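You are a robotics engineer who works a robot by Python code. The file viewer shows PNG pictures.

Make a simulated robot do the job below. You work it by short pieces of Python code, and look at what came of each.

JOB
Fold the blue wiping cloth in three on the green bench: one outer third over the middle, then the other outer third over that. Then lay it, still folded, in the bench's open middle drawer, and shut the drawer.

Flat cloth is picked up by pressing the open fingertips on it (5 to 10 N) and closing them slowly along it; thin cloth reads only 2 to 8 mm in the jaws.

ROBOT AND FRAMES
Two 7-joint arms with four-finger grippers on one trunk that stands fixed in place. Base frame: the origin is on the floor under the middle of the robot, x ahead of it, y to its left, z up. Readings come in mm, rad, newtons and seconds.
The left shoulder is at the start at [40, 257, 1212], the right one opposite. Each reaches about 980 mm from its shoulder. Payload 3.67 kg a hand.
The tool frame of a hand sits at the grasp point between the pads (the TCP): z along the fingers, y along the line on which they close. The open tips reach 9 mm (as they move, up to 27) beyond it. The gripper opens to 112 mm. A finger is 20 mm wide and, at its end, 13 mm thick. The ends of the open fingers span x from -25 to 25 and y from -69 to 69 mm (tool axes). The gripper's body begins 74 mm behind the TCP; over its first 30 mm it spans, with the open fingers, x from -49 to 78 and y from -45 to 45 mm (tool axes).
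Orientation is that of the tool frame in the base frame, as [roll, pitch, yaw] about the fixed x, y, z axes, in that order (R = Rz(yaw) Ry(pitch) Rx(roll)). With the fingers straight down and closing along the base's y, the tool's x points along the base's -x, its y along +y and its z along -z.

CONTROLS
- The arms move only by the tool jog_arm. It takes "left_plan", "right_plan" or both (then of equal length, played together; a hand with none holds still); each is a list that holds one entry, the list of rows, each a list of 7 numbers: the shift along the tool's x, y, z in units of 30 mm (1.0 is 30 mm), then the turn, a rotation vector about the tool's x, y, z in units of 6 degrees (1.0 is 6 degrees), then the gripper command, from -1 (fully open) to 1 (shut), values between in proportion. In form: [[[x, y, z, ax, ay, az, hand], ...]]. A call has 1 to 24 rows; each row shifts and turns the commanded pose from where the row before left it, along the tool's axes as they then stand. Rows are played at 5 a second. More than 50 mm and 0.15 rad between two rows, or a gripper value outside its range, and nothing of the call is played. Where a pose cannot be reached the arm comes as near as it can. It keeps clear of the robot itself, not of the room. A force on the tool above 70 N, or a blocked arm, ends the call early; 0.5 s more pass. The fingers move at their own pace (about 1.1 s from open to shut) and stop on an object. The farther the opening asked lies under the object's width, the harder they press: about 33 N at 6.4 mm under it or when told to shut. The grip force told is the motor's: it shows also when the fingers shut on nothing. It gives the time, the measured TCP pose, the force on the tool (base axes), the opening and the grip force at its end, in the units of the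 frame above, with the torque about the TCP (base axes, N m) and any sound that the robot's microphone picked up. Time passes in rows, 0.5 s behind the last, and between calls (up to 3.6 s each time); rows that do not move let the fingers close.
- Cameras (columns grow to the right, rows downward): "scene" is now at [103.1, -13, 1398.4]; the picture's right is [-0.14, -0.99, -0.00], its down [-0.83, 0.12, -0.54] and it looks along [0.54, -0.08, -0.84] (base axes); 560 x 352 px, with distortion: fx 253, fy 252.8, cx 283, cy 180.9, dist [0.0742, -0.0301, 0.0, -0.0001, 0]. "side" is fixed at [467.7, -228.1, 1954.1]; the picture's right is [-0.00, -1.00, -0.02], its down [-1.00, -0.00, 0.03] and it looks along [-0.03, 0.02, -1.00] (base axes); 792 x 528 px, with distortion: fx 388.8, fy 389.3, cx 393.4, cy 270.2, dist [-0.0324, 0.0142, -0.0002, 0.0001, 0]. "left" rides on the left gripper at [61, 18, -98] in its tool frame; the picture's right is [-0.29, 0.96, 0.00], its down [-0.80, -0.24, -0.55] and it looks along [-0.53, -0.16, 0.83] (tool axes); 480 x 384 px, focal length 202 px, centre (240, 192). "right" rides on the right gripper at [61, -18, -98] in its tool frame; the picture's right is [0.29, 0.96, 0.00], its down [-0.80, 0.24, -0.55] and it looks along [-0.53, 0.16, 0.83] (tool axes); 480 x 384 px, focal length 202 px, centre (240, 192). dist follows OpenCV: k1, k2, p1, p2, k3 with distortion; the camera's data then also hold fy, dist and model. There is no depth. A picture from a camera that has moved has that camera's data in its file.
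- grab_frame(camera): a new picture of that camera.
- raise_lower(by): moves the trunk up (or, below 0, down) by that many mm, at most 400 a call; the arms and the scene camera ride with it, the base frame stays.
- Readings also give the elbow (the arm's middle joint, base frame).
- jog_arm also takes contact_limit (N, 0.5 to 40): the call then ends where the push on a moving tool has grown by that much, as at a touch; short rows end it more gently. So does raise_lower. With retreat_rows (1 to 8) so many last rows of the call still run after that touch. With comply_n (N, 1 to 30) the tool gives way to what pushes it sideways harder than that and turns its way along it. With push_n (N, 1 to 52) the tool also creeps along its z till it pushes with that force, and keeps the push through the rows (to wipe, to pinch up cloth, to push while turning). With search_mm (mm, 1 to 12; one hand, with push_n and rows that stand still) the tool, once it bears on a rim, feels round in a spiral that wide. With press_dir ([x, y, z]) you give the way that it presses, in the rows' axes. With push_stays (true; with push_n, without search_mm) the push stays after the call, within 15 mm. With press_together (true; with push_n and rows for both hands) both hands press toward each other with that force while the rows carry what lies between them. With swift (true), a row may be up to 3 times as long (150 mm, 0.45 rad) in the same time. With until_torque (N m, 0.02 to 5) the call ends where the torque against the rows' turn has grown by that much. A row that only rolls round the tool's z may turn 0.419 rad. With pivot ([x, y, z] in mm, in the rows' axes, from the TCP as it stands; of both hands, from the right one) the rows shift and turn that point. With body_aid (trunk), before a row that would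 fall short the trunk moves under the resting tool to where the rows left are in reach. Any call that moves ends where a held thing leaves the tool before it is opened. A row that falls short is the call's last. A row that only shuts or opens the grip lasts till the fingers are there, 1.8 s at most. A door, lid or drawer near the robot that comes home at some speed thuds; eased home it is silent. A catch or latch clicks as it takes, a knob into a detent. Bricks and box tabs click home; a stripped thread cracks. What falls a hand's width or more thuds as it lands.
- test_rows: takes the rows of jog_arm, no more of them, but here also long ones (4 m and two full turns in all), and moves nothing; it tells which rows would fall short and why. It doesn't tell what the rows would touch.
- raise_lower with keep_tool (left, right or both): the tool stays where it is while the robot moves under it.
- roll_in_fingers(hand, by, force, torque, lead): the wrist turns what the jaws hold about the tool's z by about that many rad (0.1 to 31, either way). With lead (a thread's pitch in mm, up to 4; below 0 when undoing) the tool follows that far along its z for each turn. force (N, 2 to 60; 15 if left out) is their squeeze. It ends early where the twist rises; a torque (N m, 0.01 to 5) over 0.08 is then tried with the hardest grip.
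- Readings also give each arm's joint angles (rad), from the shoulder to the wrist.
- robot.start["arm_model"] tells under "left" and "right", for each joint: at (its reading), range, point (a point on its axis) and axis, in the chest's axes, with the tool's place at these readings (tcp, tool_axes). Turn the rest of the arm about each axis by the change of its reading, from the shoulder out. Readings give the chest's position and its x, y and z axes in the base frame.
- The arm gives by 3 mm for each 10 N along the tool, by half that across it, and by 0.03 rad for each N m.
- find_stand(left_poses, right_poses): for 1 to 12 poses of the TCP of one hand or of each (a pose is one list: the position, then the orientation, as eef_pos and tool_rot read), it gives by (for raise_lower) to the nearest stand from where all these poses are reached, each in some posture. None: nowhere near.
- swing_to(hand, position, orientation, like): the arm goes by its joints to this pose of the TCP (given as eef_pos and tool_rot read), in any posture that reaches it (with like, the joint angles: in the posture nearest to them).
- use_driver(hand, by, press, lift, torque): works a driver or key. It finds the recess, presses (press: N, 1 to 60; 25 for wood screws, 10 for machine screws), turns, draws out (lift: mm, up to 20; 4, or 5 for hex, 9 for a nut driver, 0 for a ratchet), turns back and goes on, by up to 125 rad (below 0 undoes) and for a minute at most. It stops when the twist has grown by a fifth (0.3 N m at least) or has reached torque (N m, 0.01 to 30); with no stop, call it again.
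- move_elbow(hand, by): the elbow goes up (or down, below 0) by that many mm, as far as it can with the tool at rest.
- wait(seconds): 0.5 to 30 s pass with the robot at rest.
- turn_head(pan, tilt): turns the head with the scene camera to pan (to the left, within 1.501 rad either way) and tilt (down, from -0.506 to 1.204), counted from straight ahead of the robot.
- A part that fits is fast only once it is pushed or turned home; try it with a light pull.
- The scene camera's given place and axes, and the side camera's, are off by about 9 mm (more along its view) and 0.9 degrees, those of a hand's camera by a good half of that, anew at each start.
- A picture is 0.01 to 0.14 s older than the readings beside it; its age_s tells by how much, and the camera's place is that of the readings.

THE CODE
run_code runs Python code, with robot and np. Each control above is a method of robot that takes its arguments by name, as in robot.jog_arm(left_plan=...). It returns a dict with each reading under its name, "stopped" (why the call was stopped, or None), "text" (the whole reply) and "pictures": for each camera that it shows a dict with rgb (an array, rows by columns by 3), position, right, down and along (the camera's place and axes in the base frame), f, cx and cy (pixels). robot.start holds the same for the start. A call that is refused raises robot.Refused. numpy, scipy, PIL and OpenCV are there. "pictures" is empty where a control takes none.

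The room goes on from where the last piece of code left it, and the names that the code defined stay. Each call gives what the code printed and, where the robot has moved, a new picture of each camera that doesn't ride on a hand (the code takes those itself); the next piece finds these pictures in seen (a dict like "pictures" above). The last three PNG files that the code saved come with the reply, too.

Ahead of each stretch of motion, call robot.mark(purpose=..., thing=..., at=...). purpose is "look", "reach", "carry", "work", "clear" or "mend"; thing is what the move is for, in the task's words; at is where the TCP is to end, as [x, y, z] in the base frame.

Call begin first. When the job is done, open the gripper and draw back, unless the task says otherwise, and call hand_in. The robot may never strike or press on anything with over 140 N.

Request:
begin()

```text
The code runs in /workdir/runs/start0.
time: 0.0
left_eef_pos: [500.3, -88.5, 1078.6]
left_tool_rot: [3.139, -0.002, -3.141]
left_ft_force: [0.9, -0.1, -0.1]
left_wrist_torque: [0.0, 0.01, -0.04]
left_opening: 112.0
left_gripper_force: 0.0
left_joint angles: [1.88, 0.202, -1.689, 1.576, -1.271, 1.517, -1.794]
left_elbow: [373.6, 293.9, 1312.9]
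right_eef_pos: [399.8, -577.7, 1047.5]
right_tool_rot: [-3.142, 0.001, -3.141]
right_ft_force: [-0.5, 0.0, 0.6]
right_wrist_torque: [0.01, 0.0, 0.02]
right_opening: 112.3
right_gripper_force: 0.1
right_joint angles: [1.246, -0.218, 1.148, 1.936, 1.768, 1.998, 1.538]
right_elbow: [375.8, -208.8, 1116.5]
trunk travel left (down, up): [-333.0, 181.0]
chest position: [5.9, -2.2, 1211.0]
chest axes: [[1.0, -0.0002, -0.0048], [0.0002, 1.0, 0.0014], [0.0048, -0.0014, 1.0]]
head pan, tilt: [-0.145, 0.991]
at 0 s; pictures: scene, side
```

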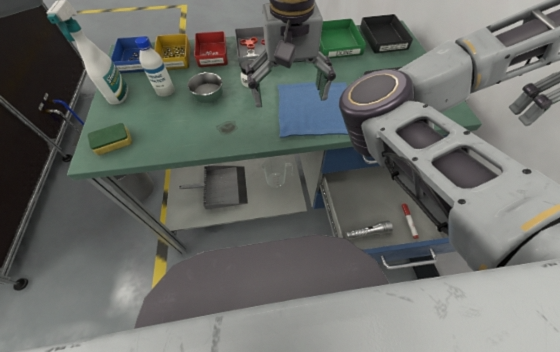

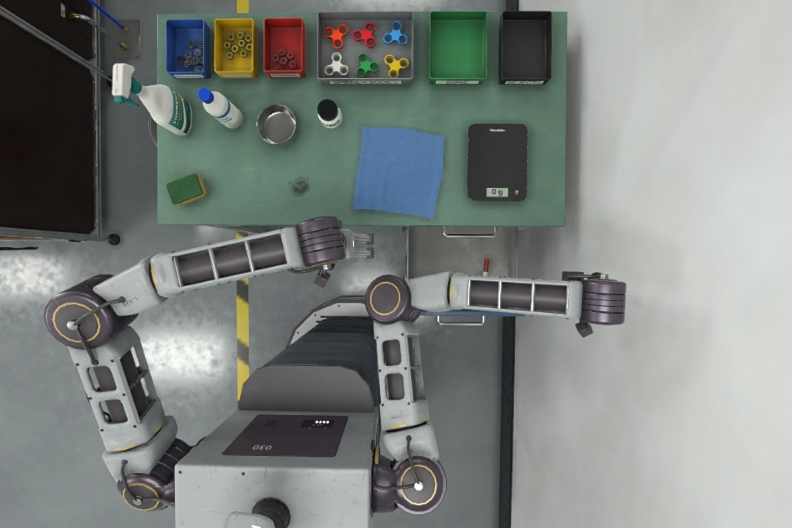

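```python
import cv2, json
from PIL import Image
print(robot.start.keys())
for k,v in robot.start.items():
    if k not in('pictures','text'): print(k, v)
P0=robot.start['pictures']
for k,v in P0.items():
    print(k,{a:b for a,b in v.items() if a!='rgb'})
def save(img,name,box=None,s=1):
    im=Image.fromarray(img)
    if box: im=im.crop(box)
    im=im.resize((int(im.width*s),int(im.height*s)),Image.BICUBIC); im.save(name)
save(P0['side']['rgb'],'a.png',(330,100,630,350),4)
save(P0['scene']['rgb'],'b.png',(240,50,520,300),4)
```

```text
dict_keys(['stopped', 'text', 'time', 'left_eef_pos', 'left_tool_rot', 'left_ft_force', 'left_wrist_torque', 'left_opening', 'left_gripper_force', 'left_joint angles', 'left_elbow', 'right_eef_pos', 'right_tool_rot', 'right_ft_force', 'right_wrist_torque', 'right_opening', 'right_gripper_force', 'right_joint angles', 'right_elbow', 'trunk travel left (down, up)', 'chest position', 'chest axes', 'head pan, tilt', 'pictures', 'arm_model'])
stopped None
time 0.0
left_eef_pos [500.3, -88.5, 1078.6]
left_tool_rot [3.139, -0.002, -3.141]
left_ft_force [0.9, -0.1, -0.1]
left_wrist_torque [0.0, 0.01, -0.04]
left_opening 112.0
left_gripper_force 0.0
left_joint angles [1.88, 0.202, -1.689, 1.576, -1.271, 1.517, -1.794]
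left_elbow [373.6, 293.9, 1312.9]
right_eef_pos [399.8, -577.7, 1047.5]
right_tool_rot [-3.142, 0.001, -3.141]
right_ft_force [-0.5, 0.0, 0.6]
right_wrist_torque [0.01, 0.0, 0.02]
right_opening 112.3
right_gripper_force 0.1
right_joint angles [1.246, -0.218, 1.148, 1.936, 1.768, 1.998, 1.538]
right_elbow [375.8, -208.8, 1116.5]
trunk travel left (down, up) [-333.0, 181.0]
chest position [5.9, -2.2, 1211.0]
chest axes [[1.0, -0.0002, -0.0048], [0.0002, 1.0, 0.0014], [0.0048, -0.0014, 1.0]]
head pan, tilt [-0.145, 0.991]
arm_model {'left': {'at': [1.88007, 0.20193, -1.68896, 1.57551, -1.27147, 1.51669, -1.7942], 'range': [[-1.15192, 2.96706], [-0.40143, 2.56563], [-2.56563, 2.56563], [0.03491, 2.51327], [-2.86234, 2.86234], [-2.00713, 2.00713], [-3.00197, 3.00197]], 'point': [[34.1, 182.8, 0.8], [34.1, 258.2, 0.7], [132.4, 279.4, 32.6], [368.9, 297.4, 105.5], [427.4, 179.3, 108.8], [487.6, -85.3, 95.0], [488.1, -85.4, 40.0]], 'axis': [[0.0, -1.0, 0.0014], [-0.309, 0.0013, 0.951], [-0.9317, -0.201, -0.3025], [0.2844, 0.1142, -0.9519], [-0.2216, 0.9738, 0.0506], [0.9751, 0.2214, 0.0081], [-0.0087, 0.0016, 1.0]], 'slides': [False, False, False, False, False, False, False], 'tcp': [489.5, -85.7, -126.5], 'tool_axes': [[-1.0, 0.0002, -0.0087], [0.0002, 1.0, -0.0016], [0.0087, -0.0016, -1.0]]}, 'right': {'at': [1.24669, -0.21869, 1.14878, 1.93487, 1.76854, 1.99823, 1.53711], 'range': [[-1.15192, 2.96706], [-0.40143, 2.56563], [-2.56563, 2.56563], [0.03491, 2.51327], [-2.86234, 2.86234], [-2.00713, 2.00713], [-3.00197, 3.00197]], 'point': [[34.1, -179.4, 1.3], [34.1, -254.9, 1.4], [131.9, -232.0, -30.9], [370.1, -207.6, -95.8], [397.4, -327.5, -48.1], [388.0, -574.4, 64.8], [388.5, -574.5, 9.8]], 'axis': [[0.0, -1.0, 0.0014], [-0.3139, -0.0013, -0.9495], [0.9269, 0.2164, -0.3067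], [-0.202, -0.401, -0.8935], [-0.0344, -0.9089, 0.4157], [0.9994, -0.0337, 0.009], [0.0089, -0.0017, -1.0]], 'slides': [False, False, False, False, False, False, False], 'tcp': [390.0, -574.8, -156.7], 'tool_axes': [[-1.0, 0.0, -0.0089], [0.0001, 1.0, -0.0017], [0.0089, -0.0017, -1.0]]}}
scene {'position': array([ 103.1,  -13. , 1398.4]), 'right': array([-1.445e-01, -9.895e-01, -7.000e-04]), 'down': array([-0.831 ,  0.1217, -0.5428]), 'along': array([ 0.5371, -0.0778, -0.8399]), 'f': 253.0, 'cx': 283.0, 'cy': 180.9, 'fy': 252.8, 'dist': array([ 0.0742, -0.0301,  0.    , -0.0001,  0.    ]), 'model': 'radial', 'age_s': 0.107}
right {'position': array([ 340.5, -596.6, 1146.1]), 'right': array([-0.2868,  0.958 ,  0.002 ]), 'down': array([0.7978, 0.2377, 0.5541]), 'along': array([ 0.5303,  0.1605, -0.8324]), 'f': 201.6, 'cx': 240.0, 'cy': 192.0, 'age_s': 0.112}
left {'position': array([ 439.1,  -69.8, 1175.5]), 'right': array([2.879e-01, 9.577e-01, 3.000e-04]), 'down': array([ 0.7979, -0.24  ,  0.553 ]), 'along': array([ 0.5296, -0.159 , -0.8332]), 'f': 201.6, 'cx': 240.0, 'cy': 192.0, 'age_s': 0.113}
side {'position': array([ 467.7, -228.1, 1954.1]), 'right': array([-2.000e-04, -9.998e-01, -1.940e-02]), 'down': array([-9.996e-01, -3.000e-04,  2.650e-02]), 'along': array([-0.0266,  0.0194, -0.9995]), 'f': 388.8, 'cx': 393.4, 'cy': 270.2, 'fy': 389.3, 'dist': array([-0.0324,  0.0142, -0.0002,  0.0001,  0.    ]), 'model': 'radial', 'age_s': 0.114}
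at 0 s; pictures: a.png, b.png
```

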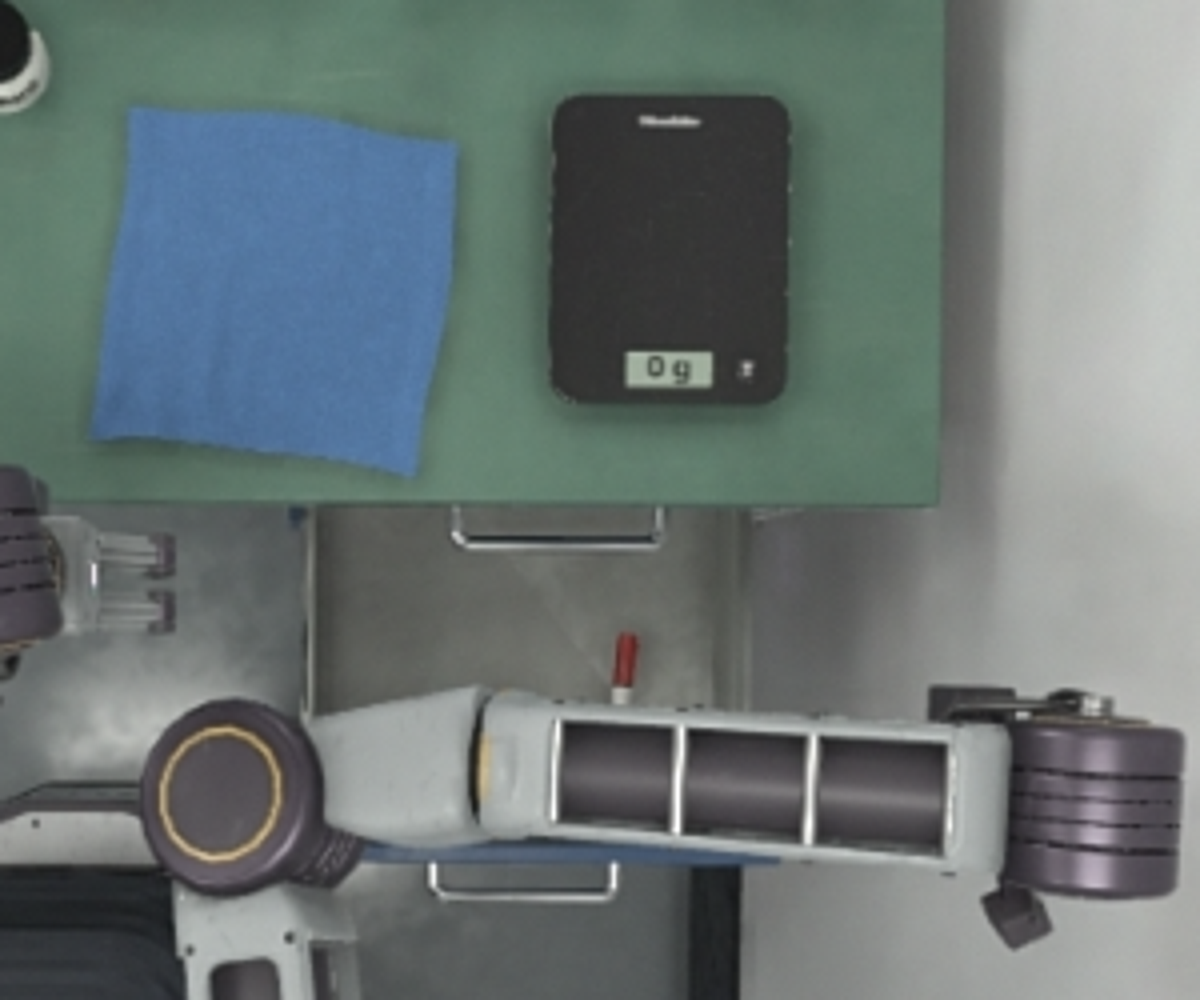

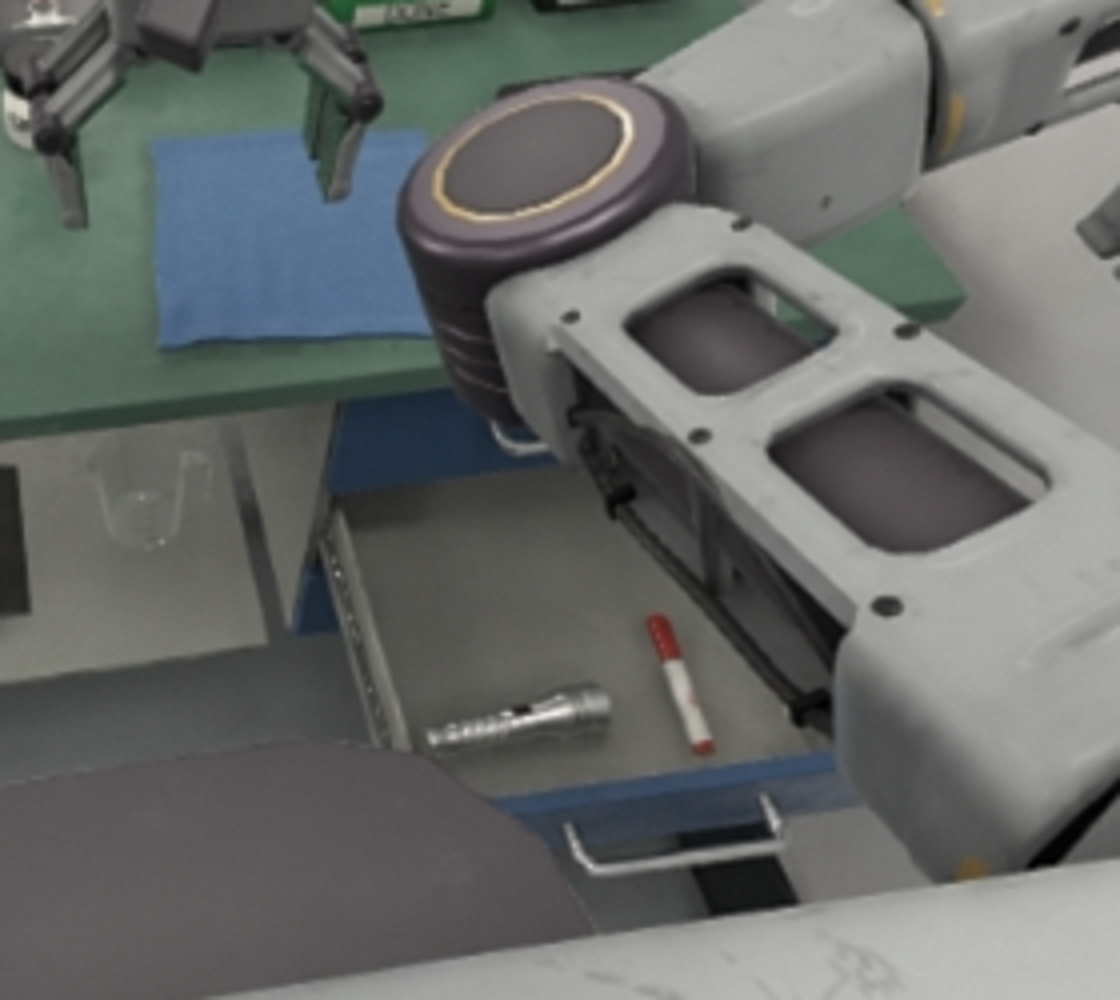

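```python
save(P0['left']['rgb'],'a.png',None,2.5)
save(P0['right']['rgb'],'b.png',None,2.5)
def ray(c,u,v):
    K=np.array([[c['f'],0,c['cx']],[0,c.get('fy',c['f']),c['cy']],[0,0,1]])
    d=np.array(c.get('dist',np.zeros(5)),float)
    p=cv2.undistortPoints(np.array([[[u,v]]],float),K,d)[0,0]
    r=p[0]*np.array(c['right'])+p[1]*np.array(c['down'])+np.array(c['along'])
    return np.array(c['position'],float), r/np.linalg.norm(r)
def onz(c,u,v,z):
    o,r=ray(c,u,v); return o+r*(z-o[2])/r[2]
def tri(*obs):
    A=np.zeros((3,3));b=np.zeros(3);L=[]
    for c,u,v in obs:
        o,r=ray(c,u,v);M=np.eye(3)-np.outer(r,r);A+=M;b+=M@o;L.append((o,M))
    p=np.linalg.solve(A,b)
    return p.round(1),[round(float(np.linalg.norm(M@(p-o))),1) for o,M in L]
def proj(c,p):
    p=np.atleast_2d(np.array(p,float))-np.array(c['position'])
    q=np.stack([p@np.array(c[k]) for k in('right','down','along')],1)
    K=np.array([[c['f'],0,c['cx']],[0,c.get('fy',c['f']),c['cy']],[0,0,1]])
    d=np.array(c.get('dist',np.zeros(5)),float)
    return cv2.projectPoints(q,np.zeros(3),np.zeros(3),K,d)[0][:,0]
S=P0['side'];C=P0['scene']
sa=lambda x,y:(S,330+x/4-.5,100+y/4-.5)
sb=lambda x,y:(C,240+x/4-.5,50+y/4-.5)
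print('cloth far-left',tri(sa(131,107),sb(153,141)))
print('cloth near-left',tri(sa(92,439),sb(161,349)))
print('marker tip',tri(sa(627,633),sb(656,616)))
print('handle l',tri(sa(436,895),sb(588,872)))
print('handle r',tri(sa(613,897),sb(783,842)))
```

```text
cloth far-left (array([ 851.4, -110.6,  838.4]), [7.1, 7.1])
cloth near-left (array([614.5, -83.4, 838.2]), [5.9, 5.9])
marker tip (array([ 480. , -530.7,  543.8]), [7.5, 7.5])
handle l (array([ 252.7, -353.5,  609.4]), [6.6, 6.6])
handle r (array([ 253.3, -505.4,  611.5]), [8.3, 8.3])
at 0 s; pictures: a.png, b.png
```

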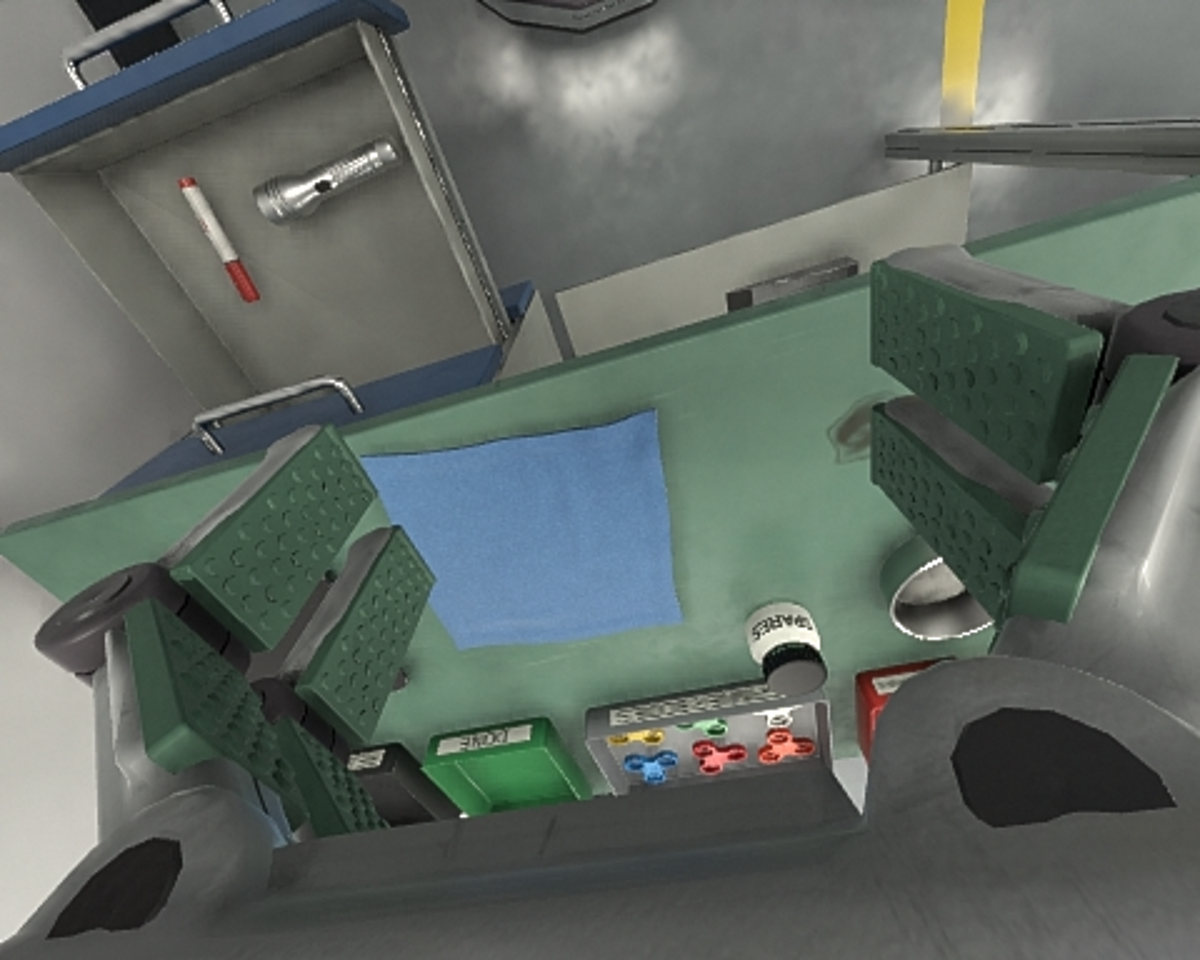

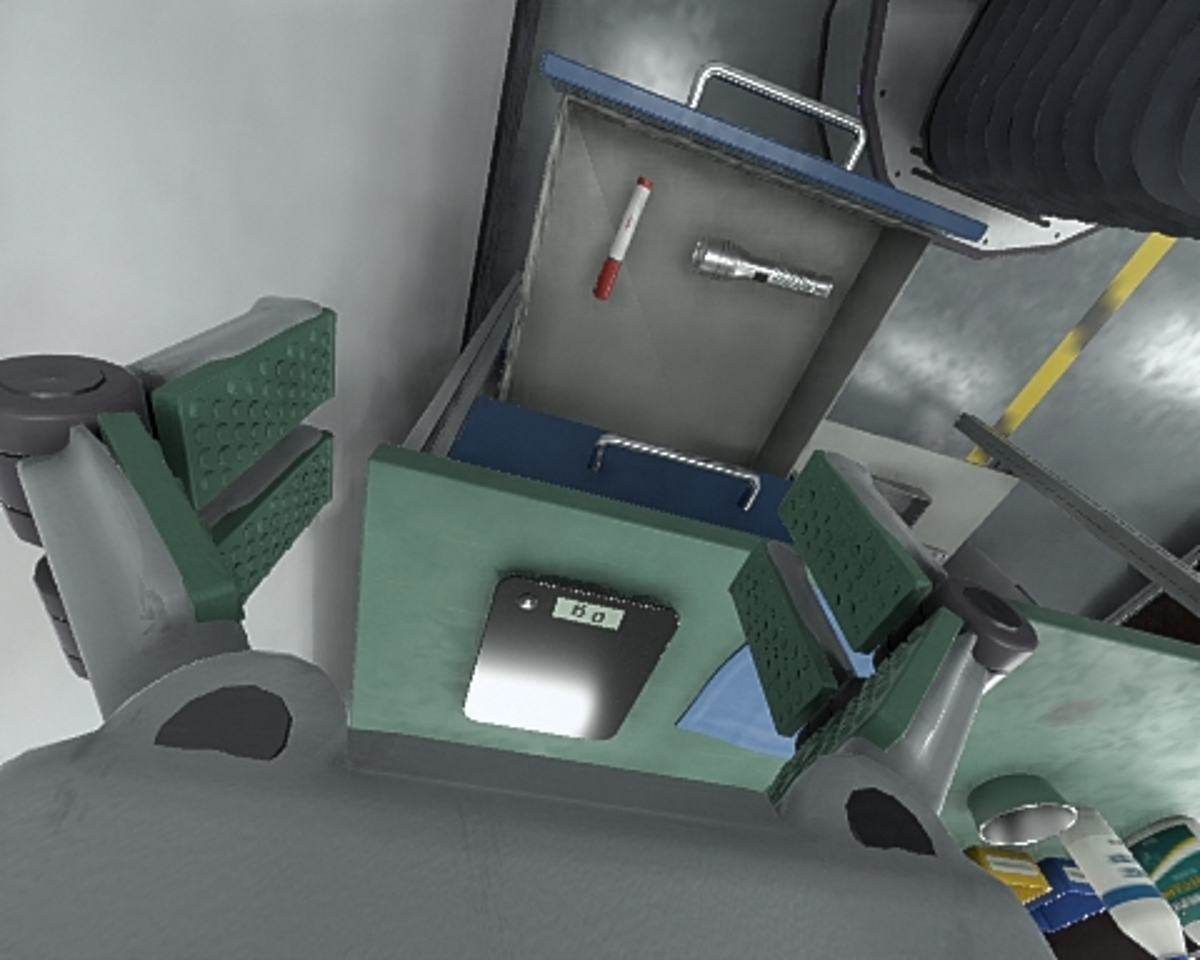

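```python
from scipy.spatial.transform import Rotation as Rot
from scipy.optimize import least_squares
L=P0['left'];Rr=P0['right']
a_=lambda x,y:('side',330+x/4-.5,100+y/4-.5)
b_=lambda x,y:('scene',240+x/4-.5,50+y/4-.5)
l_=lambda x,y:('left',x/2.5-.5,y/2.5-.5)
r_=lambda x,y:('right',x/2.5-.5,y/2.5-.5)
pts={
'FL':[a_(131,107),b_(153,141),l_(682,622)],
'NL':[a_(92,439),b_(161,349),l_(656,409)],
'FR':[a_(458,143),l_(459,648),r_(676,724)],
'mk_far':[a_(627,634),b_(656,617),l_(252,298),r_(600,296)],
'mk_near':[b_(704,750),l_(186,181),r_(646,180)],
'benchNR':[a_(938,503),b_(964,296),r_(369,458)],
'hl':[a_(438,894),b_(588,870),r_(862,127)],
'hr':[a_(611,896),b_(781,842),r_(709,68),l_(71,57)],
'thl':[a_(461,543),l_(335,381),r_(755,478),b_(510,448)],
'thr':[a_(657,543),l_(197,421),r_(604,439)],
'torch_tail':[b_(429,740),l_(394,148),r_(831,289)],
'torch_head':[b_(610,703),l_(260,204),r_(696,255)],
'scale0':[a_(657,367),r_(598,616)],
}
def adj(c,x):
    c=dict(c);R=Rot.from_rotvec(x[3:]).as_matrix()
    c['position']=np.array(c['position'])+x[:3]
    for k in('right','down','along'): c[k]=R@np.array(c[k])
    return c
names=['side','scene','left','right'];sig={'side':(7,.012),'scene':(7,.012),'left':(3.5,.006),'right':(3.5,.006)}
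X0=np.concatenate([np.zeros(24)]+[tri(*[(P0[n],u,v) for n,u,v in o])[0] for o in pts.values()])
def res(X):
    cs={n:adj(P0[n],X[6*i:6*i+6]) for i,n in enumerate(names)};r=[]
    for i,n in enumerate(names): r+=list(X[6*i:6*i+3]/sig[n][0])+list(X[6*i+3:6*i+6]/sig[n][1])
    for j,o in enumerate(pts.values()):
        for n,u,v in o: r+=list((proj(cs[n],X[24+3*j:27+3*j])[0]-[u,v])/.6)
    return np.array(r)
s=least_squares(res,X0,x_scale='jac');print(s.cost)
DX={n:s.x[6*i:6*i+6] for i,n in enumerate(names)}
np.set_printoptions(suppress=True,precision=3,linewidth=150)
print(DX)
for j,k in enumerate(pts): print(k,s.x[24+3*j:27+3*j].round(1))
CS={n:adj(P0[n],DX[n]) for n in names}
def T(*o): return tri(*[(CS[n],u,v) for n,u,v in o])
def Z(o,z): return onz(CS[o[0]],o[1],o[2],z).round(1)
print('front top corners',T(r_(987,226),l_(408,14)),T(r_(545,55),a_(778,862)))
print('inner front right top',T(r_(566,95),l_(14,174)))
print('inner front left top',T(r_(930,237),l_(360,22)))
print('floor front left',T(r_(884,228),l_(366,56)))
```

```text
19.499893391852982
{'side': array([ 3.353,  3.292,  5.119, -0.001, -0.002,  0.004]), 'scene': array([-7.727,  0.696,  1.292,  0.002,  0.004, -0.011]), 'left': array([ 5.966, -5.15 , -3.738, -0.   , -0.008,  0.005]), 'right': array([-4.873,  4.153,  2.135,  0.005,  0.005,  0.005])}
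FL [ 860.8 -111.1  824.2]
NL [619.9 -82.6 822.1]
FR [ 835.  -348.8  821.9]
mk_far [ 479.2 -544.2  511.1]
mk_near [ 348.  -532.4  509.7]
benchNR [ 576.3 -702.3  814.9]
hl [ 248.7 -361.3  579.8]
hr [ 249.8 -514.9  579.7]
thl [ 551.9 -363.   729.6]
thr [ 552.2 -519.   727.9]
torch_tail [ 388.1 -287.   526.6]
torch_head [ 395.8 -455.4  533.2]
scale0 [ 670.4 -490.8  837.6]
front top corners (array([ 298. , -204.9,  591.8]), [14.3, 14.3]) (array([ 286.9, -648.9,  626.1]), [1.1, 1.1])
inner front right top (array([ 307.6, -628.9,  596.6]), [1.6, 1.6])
inner front left top (array([ 307.2, -248.7,  591.6]), [1.8, 1.8])
floor front left (array([ 314.8, -271.4,  539.5]), [1.3, 1.3])
at 0 s; pictures: none, as the robot has not moved
```

```python
import time,os
print(os.cpu_count())
print('NR',Z(a_(414,477),822),'edge mids',Z(a_(114,273),822),Z(a_(446,310),822),Z(a_(253,450),822),Z(a_(295,115),822))
print('bench edge',Z(a_(100,501),820),Z(a_(900,503),820))
def Rm(rpy): return Rot.from_euler('xyz',rpy).as_matrix()
def rpy(R): return Rot.from_matrix(R).as_euler('xyz').tolist()
def rv(axis,deg): a=np.array(axis,float);return Rot.from_rotvec(a/np.linalg.norm(a)*np.radians(deg)).as_matrix()
RD=np.diag([-1.,1,-1])
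def down(yaw): return rv([0,0,1],yaw)@RD
ST=dict(robot.start)
def upd(r):
    for k,v in r.items():
        if k not in('pictures',): ST[k]=v
    return r
def pose(h): return np.array(ST[h+'_eef_pos'],float),Rm(ST[h+'_tool_rot'])
def g_of(w): return float(np.clip(1-2*w/112,-1,1))
def rows_from(p,R,seq):
    rows=[]
    for q,Q,w in seq:
        d=R.T@(np.array(q)-p)/30; a=np.degrees(Rot.from_matrix(R.T@Q).as_rotvec())/6
        rows.append([*map(float,d),*map(float,a),g_of(w)]);p,R=np.array(q,float),Q
    return rows
def lin(A,B,n=None,step=40,ang=7.5):
    (p,R,w),(q,Q,v)=A,B;p=np.array(p,float);q=np.array(q,float)
    r=Rot.from_matrix(Q@R.T).as_rotvec()
    if n is None: n=max(1,int(np.ceil(max(np.linalg.norm(q-p)/step,np.degrees(np.linalg.norm(r))/ang))))
    return [(p+(q-p)*t,Rot.from_rotvec(r*t).as_matrix()@R,w+(v-w)*t) for t in np.arange(1,n+1)/n]
def show(r,h='right'):
    print('stopped:',r.get('stopped'),'t',r.get('time'))
    for k in('eef_pos','tool_rot','ft_force','wrist_torque','opening','gripper_force','elbow','joint angles'): print(' ',k,r.get(h+'_'+k))
    for l in r['text'].splitlines():
        if not l.startswith(('left_','right_','time','chest axes','head')): print('  |',l)
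yaw=-6.8;U=rv([0,0,1],yaw)@[1,0,0];V=rv([0,0,1],yaw)@[0,1,0]
for nm,p,R in [('Lgrip',[738,-120,845],down(yaw)),('Rgrip',[717,-310,845],down(yaw)),('Lend',[725,-245,855],rv(U,60)@down(yaw)),('Rend',[730,-185,860],rv(U,-55)@down(yaw)),('drawer',[480,-400,540],down(-90))]:
    print(nm,robot.find_stand(right_poses=[list(p)+rpy(R)])['text'])
    print('   ',robot.test_rows(right_plan=[rows_from(*pose('right'),[(p,R,40)])],left_plan=[rows_from(*pose('left'),[([500,150,1078],RD,112)])])['text'])
save(P0['left']['rgb'],'a.png',(130,150,290,275),7)
```

```text
2
NR [ 592.7 -318.3  822. ] edge mids [740.7 -99.  822. ] [ 713.8 -340.9  822. ] [ 612.1 -200.9  822. ] [ 855.2 -230.6  822. ]
bench edge [575.  -88.9 820. ] [ 575.4 -672.8  820. ]
Lgrip by: -100.0
    right hand would fall short: row 1 (row 1: the arm would meet the robot's body; short by 363.0 mm and 0.07 rad; another posture of the arm reaches the last pose; with body_aid the robot looks for a place from which the rows are in reach)
Rgrip by: -100.0
    every row is in reach
Lend by: -200.0
    every row is in reach
Rend by: None
    right hand would fall short: row 1 (row 1: the arm would meet the robot's body; short by 393.0 mm and 0.698 rad; no clear posture reaches the last pose from here; it does with the tool turned by [0.349, -0.262, 0.297] rad about the base axes; with body_aid the robot looks for a place from which the rows are in reach)
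drawer by: -100.0
    right hand would fall short: row 1 (row 1: joint 3, 7 at its end (1 is at the shoulder); short by 99.0 mm and 0.279 rad; another posture of the arm reaches the last pose; with body_aid the robot looks for a place from which the rows are in reach)
at 0 s; pictures: scene, side, a.png
```

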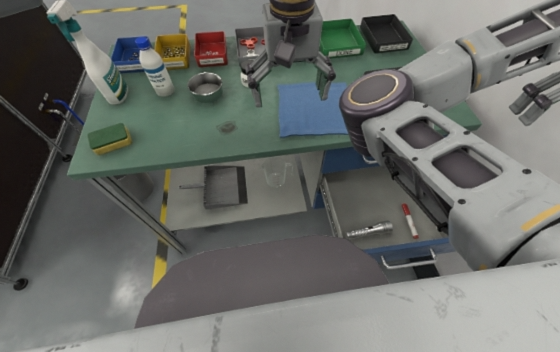

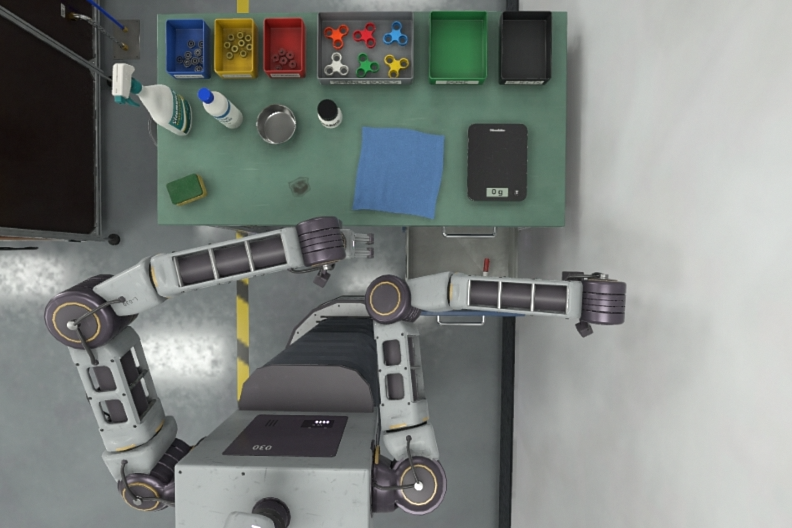

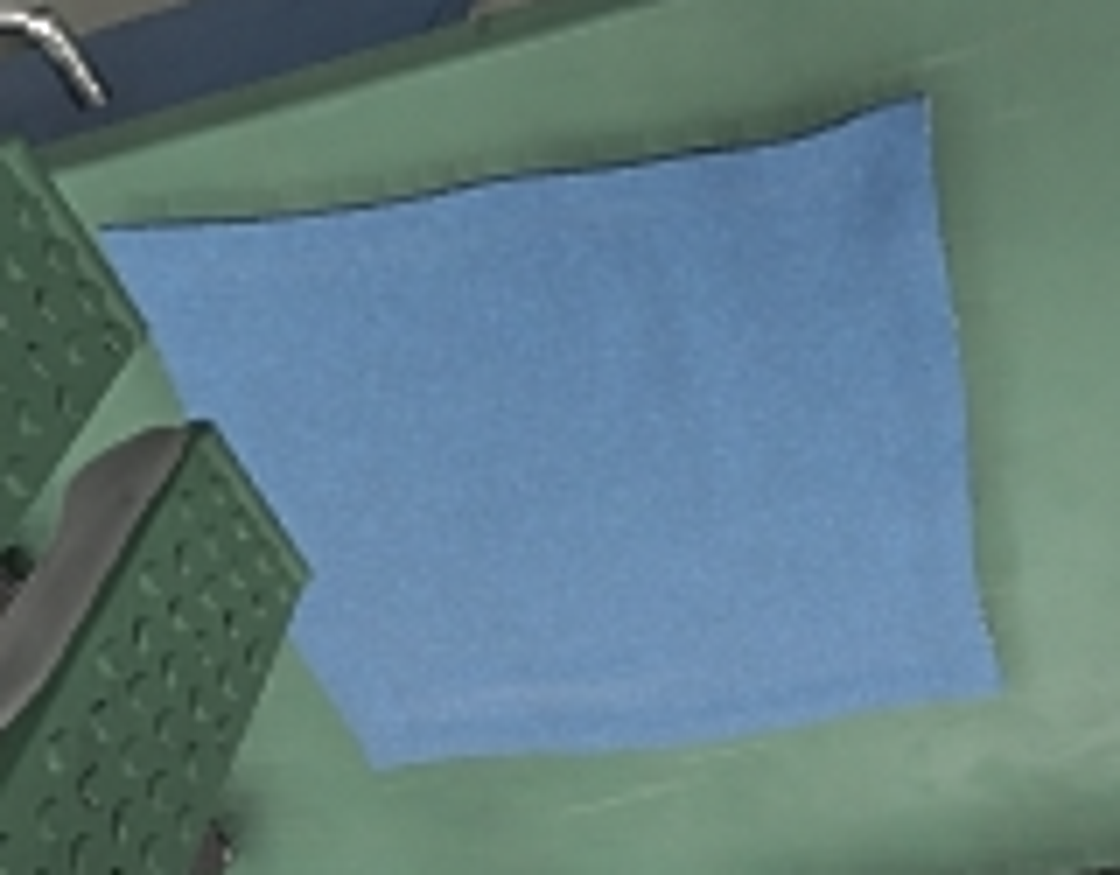

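```python
AM=robot.start['arm_model']
def fk(h,q,dz=0,chest=None):
    m=AM[h];R=np.eye(3);t=np.zeros(3);pts=[]
    for i in range(7):
        p=np.array(m['point'][i]);a=np.array(m['axis'][i]);a=a/np.linalg.norm(a)
        pts.append(R@p+t)
        Ri=Rot.from_rotvec(a*(q[i]-m['at'][i])).as_matrix()
        t=t+R@(p-Ri@p);R=R@Ri
    tcp=R@np.array(m['tcp'])+t;Rt=R@np.array(m['tool_axes']).T
    Cx=np.array(ST['chest axes']).T;c=np.array(ST['chest position'])+[0,0,dz]
    return Cx@tcp+c,Cx@Rt,np.array(pts)@Cx.T+c
def ik(h,p,R,q0,dz=0,wq=.3):
    rg=np.array(AM[h]['range']);q0=np.clip(q0,rg[:,0]+.02,rg[:,1]-.02)
    def f(q):
        a,B,_=fk(h,q,dz);return np.r_[a-p,300*Rot.from_matrix(B@R.T).as_rotvec(),wq*(q-q0)]
    s=least_squares(f,q0,bounds=(rg[:,0],rg[:,1]));return s.x,np.linalg.norm(s.fun[:6])
print(fk('right',ST['right_joint angles'])[0],fk('left',ST['left_joint angles'])[0])
for q4 in(.035,.1,.2,.3,.4,.5,.6,.8):
    q=list(ST['right_joint angles']);q[3]=q4;P=fk('right',q)[2];print(q4,np.linalg.norm(P[5]-P[1]).round(1))
rng=np.random.default_rng(0);rg=np.array(AM['right']['range'])
out=[]
for i in range(30):
    q,e=ik('right',np.array([738,-115,900.]),down(yaw),rng.uniform(rg[:,0],rg[:,1]),dz=-150,wq=.05)
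    if e<1: out.append(np.r_[q,fk('right',q,-150)[2][3]])
out=np.array(out);print(out[np.argsort(out[:,2])].round(2))
```

```text
[ 394.364 -577.236 1051.834] [ 494.484  -87.763 1081.93 ]
0.035 752.0
0.1 753.3
0.2 753.7
0.3 752.3
0.4 748.9
0.5 743.7
0.6 736.7
0.8 717.1
[[   1.96    0.11   -2.35    0.82    2.36   -1.38    0.59  373.76 -273.37 1175.46]
 [   1.75    0.23   -1.8     0.82   -1.31    1.56   -2.45  385.05 -304.97 1118.55]
 [   1.65    0.24   -1.56    0.82   -1.54    1.65   -2.44  388.1  -308.02 1090.12]
 [   1.51    0.21   -1.24    0.82   -1.83    1.77   -2.45  389.99 -301.65 1052.78]
 [   1.38    0.14   -0.9     0.82    0.97   -1.88    0.63  389.09 -281.81 1016.18]
 [   1.35    0.12   -0.81    0.82    0.88   -1.91    0.61  388.37 -274.92 1008.19]
 [   1.33    0.09   -0.74    0.82   -2.34    1.93   -2.55  387.58 -268.36 1001.68]
 [   1.33    0.09   -0.73    0.82    0.79   -1.93    0.59  387.51 -267.78 1001.19]
 [   1.25   -0.03   -0.41    0.82    0.42   -2.01    0.47  382.31 -233.05  979.36]
 [   1.25   -0.03   -0.41    0.82    0.42   -2.01    0.47  382.31 -233.05  979.36]
 [   1.24   -0.38    0.35    0.82    2.64    2.     -3.    362.72 -138.29  982.57]]
at 0 s; pictures: none, as the robot has not moved
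```

```python
qn=np.array([1.75,.4,-1.8,.9,1.83,-1.56,.7])
qt,e=ik('right',np.array([712,-313,1090.]),down(yaw),qn,dz=0);print(qt,e)
q0=np.array(ST['right_joint angles'])
for t in np.linspace(0,1,11):
    p,R,P=fk('right',q0+(qt-q0)*t);print(round(t,1),p.round(0),R[:,2].round(2),P[3].round(0),P[5].round(0))
for th in(35,45,55,65):
  for dz in(-170,-200,-230):
    R=rv(U,-th)@down(yaw);p=np.array([727-5,-228,845.])-25*R[:,2]
    q,e=ik('right',p,R,qt,dz=dz);P=fk('right',q,dz)[2];print(th,dz,q.round(2),round(e,1),np.linalg.norm(P[5]-P[1]).round(0))
```

```text
[ 1.843  0.634 -1.806  1.057  1.795 -1.617  0.521] 0.0001622749700559596
0.0 [ 394. -577. 1052.] [ 0. -0. -1.] [ 375. -210. 1113.] [ 394. -577. 1273.]
0.1 [ 435. -672. 1224.] [ 0.09 -0.6  -0.79] [ 385. -235. 1140.] [ 416. -539. 1400.]
0.2 [ 455. -682. 1449.] [ 0.13 -0.96 -0.25] [ 390. -258. 1167.] [ 426. -470. 1505.]
0.3 [ 463. -585. 1663.] [ 0.12 -0.91  0.39] [ 392. -279. 1192.] [ 436. -382. 1577.]
0.4 [ 478. -398. 1801.] [ 0.11 -0.49  0.86] [ 390. -299. 1214.] [ 453. -289. 1610.]
0.5 [ 520. -182. 1823.] [0.16 0.11 0.98] [ 387. -320. 1233.] [ 484. -207. 1606.]
0.6 [ 595.   -9. 1727.] [0.3  0.64 0.71] [ 381. -341. 1250.] [ 528. -151. 1570.]
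0.7 [ 683.   63. 1551.] [0.45 0.88 0.17] [ 373. -363. 1263.] [ 583. -131. 1513.]
0.8 [ 750.   15. 1352.] [ 0.5   0.76 -0.42] [ 362. -387. 1273.] [ 639. -153. 1445.]
0.9 [ 764. -129. 1187.] [ 0.35  0.39 -0.85] [ 349. -413. 1281.] [ 685. -216. 1375.]
1.0 [ 712. -313. 1090.] [-0. -0. -1.] [ 333. -440. 1286.] [ 712. -313. 1312.]
35 -170 [ 1.77  0.13 -2.04  0.78  1.55 -1.8   0.67] 0.0 719.0
35 -200 [ 1.81  0.13 -2.03  0.78  1.56 -1.83  0.64] 0.0 720.0
35 -230 [ 1.84  0.13 -2.03  0.76  1.57 -1.87  0.61] 0.0 722.0
45 -170 [ 1.73  0.02 -2.12  0.66  1.48 -1.87  0.63] 0.0 732.0
45 -200 [ 1.77  0.02 -2.11  0.66  1.49 -1.9   0.61] 0.0 731.0
45 -230 [ 1.81  0.02 -2.11  0.65  1.5  -1.93  0.57] 0.0 732.0
55 -170 [ 1.65 -0.11 -2.21  0.49  1.4  -1.92  0.56] 0.0 744.0
55 -200 [ 1.7  -0.1  -2.2   0.52  1.41 -1.95  0.54] 0.0 743.0
55 -230 [ 1.75 -0.09 -2.2   0.52  1.41 -1.98  0.51] 0.0 742.0
65 -170 [ 1.5  -0.26 -2.21  0.17  1.16 -1.95  0.4 ] 2.9 754.0
65 -200 [ 1.55 -0.27 -2.31  0.18  1.27 -1.97  0.37] 0.4 754.0
65 -230 [ 1.64 -0.22 -2.31  0.3   1.31 -2.    0.39] 0.0 752.0
at 0 s; pictures: none, as the robot has not moved
```

```python
from scipy.optimize import minimize
rg=np.array(AM['right']['range'])
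def best_margin(p,R,q0,dz):
    def con(x):
        a,B,_=fk('right',x[:7],dz);return np.r_[(a-p)/100,3*Rot.from_matrix(B@R.T).as_rotvec()]
    s=minimize(lambda x:-x[7],np.r_[q0,0],method='SLSQP',constraints=[{'type':'eq','fun':con},{'type':'ineq','fun':lambda x:np.r_[x[:6]-rg[:6,0]-x[7],rg[:6,1]-x[:6]-x[7]]}],options={'maxiter':60})
    return s.x,s.success
def tilt(tip,th): 
    R=rv(U,th)@down(yaw);return np.array(tip,float)-25*R[:,2],R
keys={'Rgrip':tilt([712,-313,822],0),'Rend':tilt([722,-228,845],-50),'Lgrip':tilt([733,-140,822],0),'Lend':tilt([722,-228,845],60)}
for dz in(0,-60,-120):
  for k,(p,R) in keys.items():
    for q0_ in([1.1,-.2,.6,.7,2.5,1.8,2.5],[1.6,-.3,2.3,.7,.8,1.3,2.5]):
        x,ok=best_margin(p,R,np.array(q0_),dz);print(dz,k,ok,x.round(2))
```

```text
0 Rgrip True [ 0.89 -0.18  0.49  1.01  2.64  1.78  2.95  0.22]
0 Rgrip True [ 1.76 -0.28  2.44  1.01  0.89  1.04  2.81  0.12]
0 Rend False [ 1.200e+00 -2.500e-01 -4.300e-01  1.800e-01  2.680e+00  1.770e+00  3.580e+00 -1.438e+14]
0 Rend False [ 1.40e+00 -2.60e-01  3.46e+00  1.80e-01 -1.15e+00  1.65e+00  3.69e+00 -3.89e+13]
0 Lgrip True [ 0.95 -0.3   0.26  0.8   2.76  1.72  3.29  0.11]
0 Lgrip True [ 1.73 -0.41  2.58  0.8   0.72  1.08  3.18 -0.01]
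0 Lend True [ 1.46 -0.05  2.23  0.74  2.    1.67  2.46  0.33]
0 Lend True [ 1.46 -0.05  2.23  0.74  2.    1.67  2.46  0.33]
-60 Rgrip True [ 0.98 -0.25  0.59  1.07  2.5   1.85  2.89  0.15]
-60 Rgrip True [ 1.88 -0.29  2.46  1.07  0.85  1.09  2.81  0.11]
-60 Rend True [ 1.19 -0.26 -0.22  0.32  2.44  1.86  3.47  0.14]
-60 Rend True [ 1.51 -0.39  2.55  0.32 -0.21  1.6   3.6   0.01]
-60 Lgrip True [ 0.99 -0.3   0.24  0.88  2.76  1.84  3.28  0.1 ]
-60 Lgrip True [ 1.85 -0.44  2.6   0.88  0.72  1.13  3.16 -0.03]
-60 Lend True [ 1.61 -0.1   2.27  0.89  1.91  1.72  2.45  0.29]
-60 Lend True [ 1.61 -0.1   2.27  0.89  1.91  1.72  2.45  0.29]
-120 Rgrip True [ 1.09 -0.31  0.68  1.1   2.35  1.91  2.82  0.1 ]
-120 Rgrip True [ 1.98 -0.3   2.47  1.1   0.81  1.16  2.81  0.1 ]
-120 Rend True [ 1.15 -0.33  0.06  0.52  2.08  1.93  3.29  0.07]
-120 Rend True [ 1.7  -0.45  2.61  0.52 -0.21  1.56  3.56 -0.05]
-120 Lgrip True [ 1.06 -0.32  0.26  0.91  2.73  1.93  3.26  0.08]
-120 Lgrip True [ 1.96 -0.44  2.61  0.91  0.71  1.21  3.15 -0.04]
-120 Lend True [ 1.74 -0.12  2.31  0.98  1.84  1.75  2.47  0.26]
-120 Lend True [ 1.74 -0.12  2.31  0.98  1.84  1.75  2.47  0.26]
at 0 s; pictures: none, as the robot has not moved
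```

```python
print('wall foot',Z(('side',501,400),0),Z(r_(543,10),0),Z(r_(494,290),0))
q0=np.array(ST['right_joint angles'])
def fkf(q):
    m=AM['right'];R=np.eye(3);t=np.zeros(3);pts=[]
    for i in range(7):
        p=PP[i];pts.append(R@p+t);d=q[i]-m['at'][i]
        Ri=np.eye(3)+np.sin(d)*KK[i]+(1-np.cos(d))*KK[i]@KK[i]
        t=t+R@(p-Ri@p);R=R@Ri
    c=np.array(ST['chest position'])
    return R@np.array(m['tcp'])+t+c,R@np.array(m['tool_axes']).T,np.array(pts)+c
PP=np.array(AM['right']['point']);KK=[np.cross(np.eye(3),np.array(a)/np.linalg.norm(a)) for a in AM['right']['axis']]
print(fkf(qt)[0])
def path(qv,qe,n=8): return [q0+(qv-q0)*t for t in np.linspace(0,1,n+1)]+[qv+(qe-qv)*t for t in np.linspace(0,1,n+1)[1:]]
def cost(qv,qe):
    F=[fkf(q) for q in path(qv,qe)];p=np.array([f[0] for f in F]);w=np.array([f[2][5] for f in F]);e=np.array([f[2][3] for f in F])
    Ls=lambda a:np.linalg.norm(np.diff(a,axis=0),axis=1).sum()
    ang=sum(np.arccos(np.clip((np.trace(a[1].T@b[1])-1)/2,-1,1)) for a,b in zip(F,F[1:]))
    return Ls(p)+.5*Ls(w)+.2*Ls(e)+60*ang+5*np.maximum(0,-585-p[:,1]).sum()+5*np.maximum(0,1000-p[:,2]).sum()
sol={}
for q3 in(-1.8,-1.3,-1.0):
    qq=qt.copy();qq[2]=q3;qq[4]=1.795+(-1.8-q3);qq[0]=1.84+(-1.8-q3)*.5
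    qe,e=ik('right',np.array([712,-313,1075.]),down(yaw),qq)
    s=minimize(cost,np.array([1.,0,-.2,1.,1.8,.2,1.]),args=(qe,),method='Powell',bounds=rg+[.05,-.05])
    sol[q3]=(s.x,qe);print(q3,qe.round(2),s.fun,s.x.round(2))
    for q in path(s.x,qe,5):
        p,R,P=fkf(q);print('   ',p.round(0),R[:,2].round(2),P[3].round(0),P[5].round(0))
```

```text
wall foot [-235.4 -738.     0. ] [ 174.8 -733.8    0. ] [ 647.  -731.8    0. ]
[ 712.625 -313.023 1093.827]
-1.8 [ 1.82  0.64 -1.81  1.07  1.79 -1.6   0.53] 2328.8816915052967 [ 1.22  0.11 -0.43  0.41  1.23  1.96  1.62]
    [ 395. -577. 1055.] [ 0.01 -0.   -1.  ] [ 376. -210. 1115.] [ 393. -577. 1276.]
    [ 482. -584. 1152.] [-0.16 -0.3  -0.94] [ 380. -227. 1121.] [ 516. -518. 1360.]
    [ 556. -554. 1232.] [-0.31 -0.62 -0.72] [ 382. -242. 1126.] [ 625. -417. 1392.]
    [ 619. -501. 1277.] [-0.41 -0.85 -0.33] [ 383. -255. 1128.] [ 711. -313. 1350.]
    [ 669. -449. 1280.] [-0.44 -0.88  0.17] [ 382. -268. 1127.] [ 766. -253. 1243.]
    [ 703. -417. 1248.] [-0.35 -0.68  0.64] [ 381. -281. 1123.] [ 781. -267. 1106.]
    [ 835. -383. 1394.] [ 0.25 -0.5   0.83] [ 385. -311. 1160.] [ 781. -273. 1210.]
    [ 931. -270. 1430.] [ 0.74 -0.    0.67] [ 382. -342. 1196.] [ 767. -269. 1281.]
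    [ 953. -184. 1332.] [0.92 0.38 0.07] [ 372. -375. 1229.] [ 749. -268. 1317.]
    [ 877. -204. 1174.] [ 0.66  0.35 -0.66] [ 356. -408. 1258.] [ 731. -281. 1321.]
    [ 713. -313. 1079.] [ 0. -0. -1.] [ 333. -442. 1282.] [ 712. -313. 1300.]
-1.3 [ 1.55  0.64 -1.29  1.07  1.43 -1.79  0.53] 2193.995381924804 [ 1.14  0.05 -0.14  0.57  1.11  1.96  1.53]
    [ 395. -577. 1055.] [ 0.01 -0.   -1.  ] [ 376. -210. 1115.] [ 393. -577. 1276.]
    [ 463. -587. 1126.] [-0.19 -0.25 -0.95] [ 377. -225. 1114.] [ 506. -532. 1337.]
    [ 526. -570. 1190.] [-0.37 -0.53 -0.77] [ 378. -238. 1112.] [ 609. -453. 1359.]
    [ 585. -532. 1232.] [-0.49 -0.76 -0.43] [ 377. -250. 1109.] [ 693. -364. 1327.]
    [ 637. -482. 1246.] [-0.51 -0.86  0.02] [ 376. -261. 1103.] [ 751. -292. 1242.]
    [ 680. -435. 1225.] [-0.42 -0.77  0.48] [ 373. -272. 1096.] [ 773. -264. 1119.]
    [ 818. -419. 1370.] [ 0.22 -0.62  0.76] [ 378. -305. 1123.] [ 770. -282. 1202.]
    [ 922. -307. 1411.] [ 0.74 -0.09  0.67] [ 377. -339. 1149.] [ 758. -288. 1263.]
    [ 948. -208. 1319.] [0.93 0.37 0.09] [ 371. -373. 1174.] [ 743. -290. 1300.]
    [ 872. -213. 1166.] [ 0.65  0.38 -0.65] [ 359. -407. 1196.] [ 727. -297. 1311.]
    [ 713. -313. 1079.] [ 0. -0. -1.] [ 341. -441. 1216.] [ 712. -313. 1300.]
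-1.0 [ 1.39  0.58 -0.99  1.07  1.19 -1.91  0.5 ] 2106.5977626764957 [ 1.05 -0.04  0.24  0.7   0.8   1.96  1.38]
    [ 395. -577. 1055.] [ 0.01 -0.   -1.  ] [ 376. -210. 1115.] [ 393. -577. 1276.]
    [ 438. -585. 1094.] [-0.27 -0.18 -0.95] [ 375. -220. 1106.] [ 497. -546. 1304.]
    [ 482. -579. 1135.] [-0.5  -0.4  -0.77] [ 372. -228. 1097.] [ 593. -490. 1305.]
    [ 531. -556. 1172.] [-0.65 -0.62 -0.45] [ 369. -236. 1087.] [ 675. -419. 1272.]
    [ 584. -514. 1194.] [-0.67 -0.74 -0.03] [ 366. -243. 1077.] [ 732. -349. 1202.]
    [ 637. -455. 1190.] [-0.55 -0.73  0.41] [ 361. -250. 1066.] [ 758. -292. 1101.]
    [ 783. -464. 1345.] [ 0.12 -0.7   0.71] [ 370. -286. 1090.] [ 758. -310. 1188.]
    [ 904. -355. 1406.] [ 0.7  -0.19  0.68] [ 373. -321. 1114.] [ 748. -312. 1255.]
    [ 943. -239. 1325.] [0.94 0.31 0.13] [ 370. -357. 1137.] [ 735. -308. 1296.]
    [ 873. -223. 1170.] [ 0.68  0.37 -0.63] [ 362. -392. 1158.] [ 722. -306. 1310.]
    [ 713. -313. 1079.] [ 0. -0. -1.] [ 348. -427. 1177.] [ 712. -313. 1300.]
at 0 s; pictures: none, as the robot has not moved
```

```python
qe=sol[-1.3][1];res_=[]
for i in range(14):
    x0=np.array([rng.uniform(.6,1.4),rng.uniform(-.3,.5),rng.uniform(-1,1),rng.uniform(.6,1.5),rng.uniform(0,2.8),rng.uniform(-.6,.6),rng.uniform(-1,2.5)])
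    s=minimize(cost,x0,args=(qe,),method='L-BFGS-B',bounds=rg+[.08,-.08],options={'maxiter':60});res_.append((s.fun,s.x))
res_.sort(key=lambda a:a[0])
for f,x in res_: print(round(f),x.round(2))
for q in path(res_[0][1],qe,6):
    p,R,P=fkf(q);print('   ',p.round(0),R[:,2].round(2),R[:,0].round(2),P[3].round(0),P[5].round(0))
```

```text
2196 [ 1.15  0.03 -0.08  0.51  1.03  1.93  1.53]
2196 [ 1.15  0.03 -0.07  0.51  1.02  1.93  1.53]
2196 [ 1.14  0.03 -0.06  0.52  1.01  1.93  1.51]
2196 [ 1.15  0.04 -0.09  0.51  1.04  1.93  1.55]
2196 [ 1.14  0.03 -0.07  0.52  1.03  1.93  1.55]
2197 [ 1.14  0.02 -0.04  0.52  0.99  1.93  1.52]
2197 [ 1.13  0.02 -0.04  0.53  1.    1.93  1.52]
2197 [ 1.13  0.02 -0.03  0.52  0.96  1.93  1.49]
2197 [ 1.17  0.05 -0.13  0.48  1.08  1.93  1.56]
2197 [ 1.17  0.05 -0.14  0.51  1.12  1.93  1.58]
2197 [ 1.12  0.01 -0.02  0.53  0.94  1.93  1.37]
2197 [ 1.17  0.04 -0.11  0.48  1.04  1.93  1.38]
2198 [ 1.17  0.06 -0.19  0.48  1.09  1.93  1.41]
2219 [ 1.22  0.11 -0.29  0.46  1.33  1.93  2.61]
    [ 395. -577. 1055.] [ 0.01 -0.   -1.  ] [-1.    0.   -0.01] [ 376. -210. 1115.] [ 393. -577. 1276.]
    [ 452. -587. 1110.] [-0.17 -0.2  -0.97] [-0.97 -0.15  0.2 ] [ 377. -221. 1115.] [ 491. -544. 1324.]
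    [ 507. -579. 1163.] [-0.34 -0.43 -0.84] [-0.87 -0.2   0.46] [ 378. -232. 1114.] [ 582. -484. 1348.]
    [ 558. -555. 1206.] [-0.47 -0.65 -0.6 ] [-0.7  -0.14  0.7 ] [ 378. -241. 1112.] [ 662. -411. 1338.]
    [ 607. -518. 1233.] [-0.53 -0.81 -0.26] [-0.49  0.04  0.87] [ 377. -250. 1109.] [ 723. -339. 1290.]
    [ 651. -475. 1238.] [-0.5  -0.85  0.13] [-0.26  0.3   0.92] [ 376. -258. 1105.] [ 762. -286. 1208.]
    [ 689. -433. 1219.] [-0.39 -0.76  0.52] [-0.04  0.57  0.82] [ 374. -266. 1100.] [ 775. -265. 1104.]
    [ 804. -434. 1343.] [ 0.13 -0.67  0.73] [0.01 0.74 0.68] [ 379. -295. 1122.] [ 775. -286. 1182.]
    [ 901. -359. 1408.] [ 0.61 -0.29  0.74] [0.02 0.94 0.35] [ 380. -324. 1143.] [ 766. -295. 1244.]
    [ 951. -260. 1380.] [0.89 0.16 0.42] [-0.13  0.99 -0.1 ] [ 376. -353. 1164.] [ 753. -296. 1287.]
    [ 937. -205. 1272.] [ 0.89  0.41 -0.17] [-0.44  0.78 -0.45] [ 369. -382. 1183.] [ 739. -297. 1310.]
    [ 852. -228. 1147.] [ 0.57  0.33 -0.75] [-0.8   0.41 -0.44] [ 357. -412. 1201.] [ 725. -301. 1314.]
    [ 713. -313. 1079.] [ 0. -0. -1.] [-0.99  0.12 -0.  ] [ 341. -441. 1216.] [ 712. -313. 1300.]
at 0 s; pictures: none, as the robot has not moved
```

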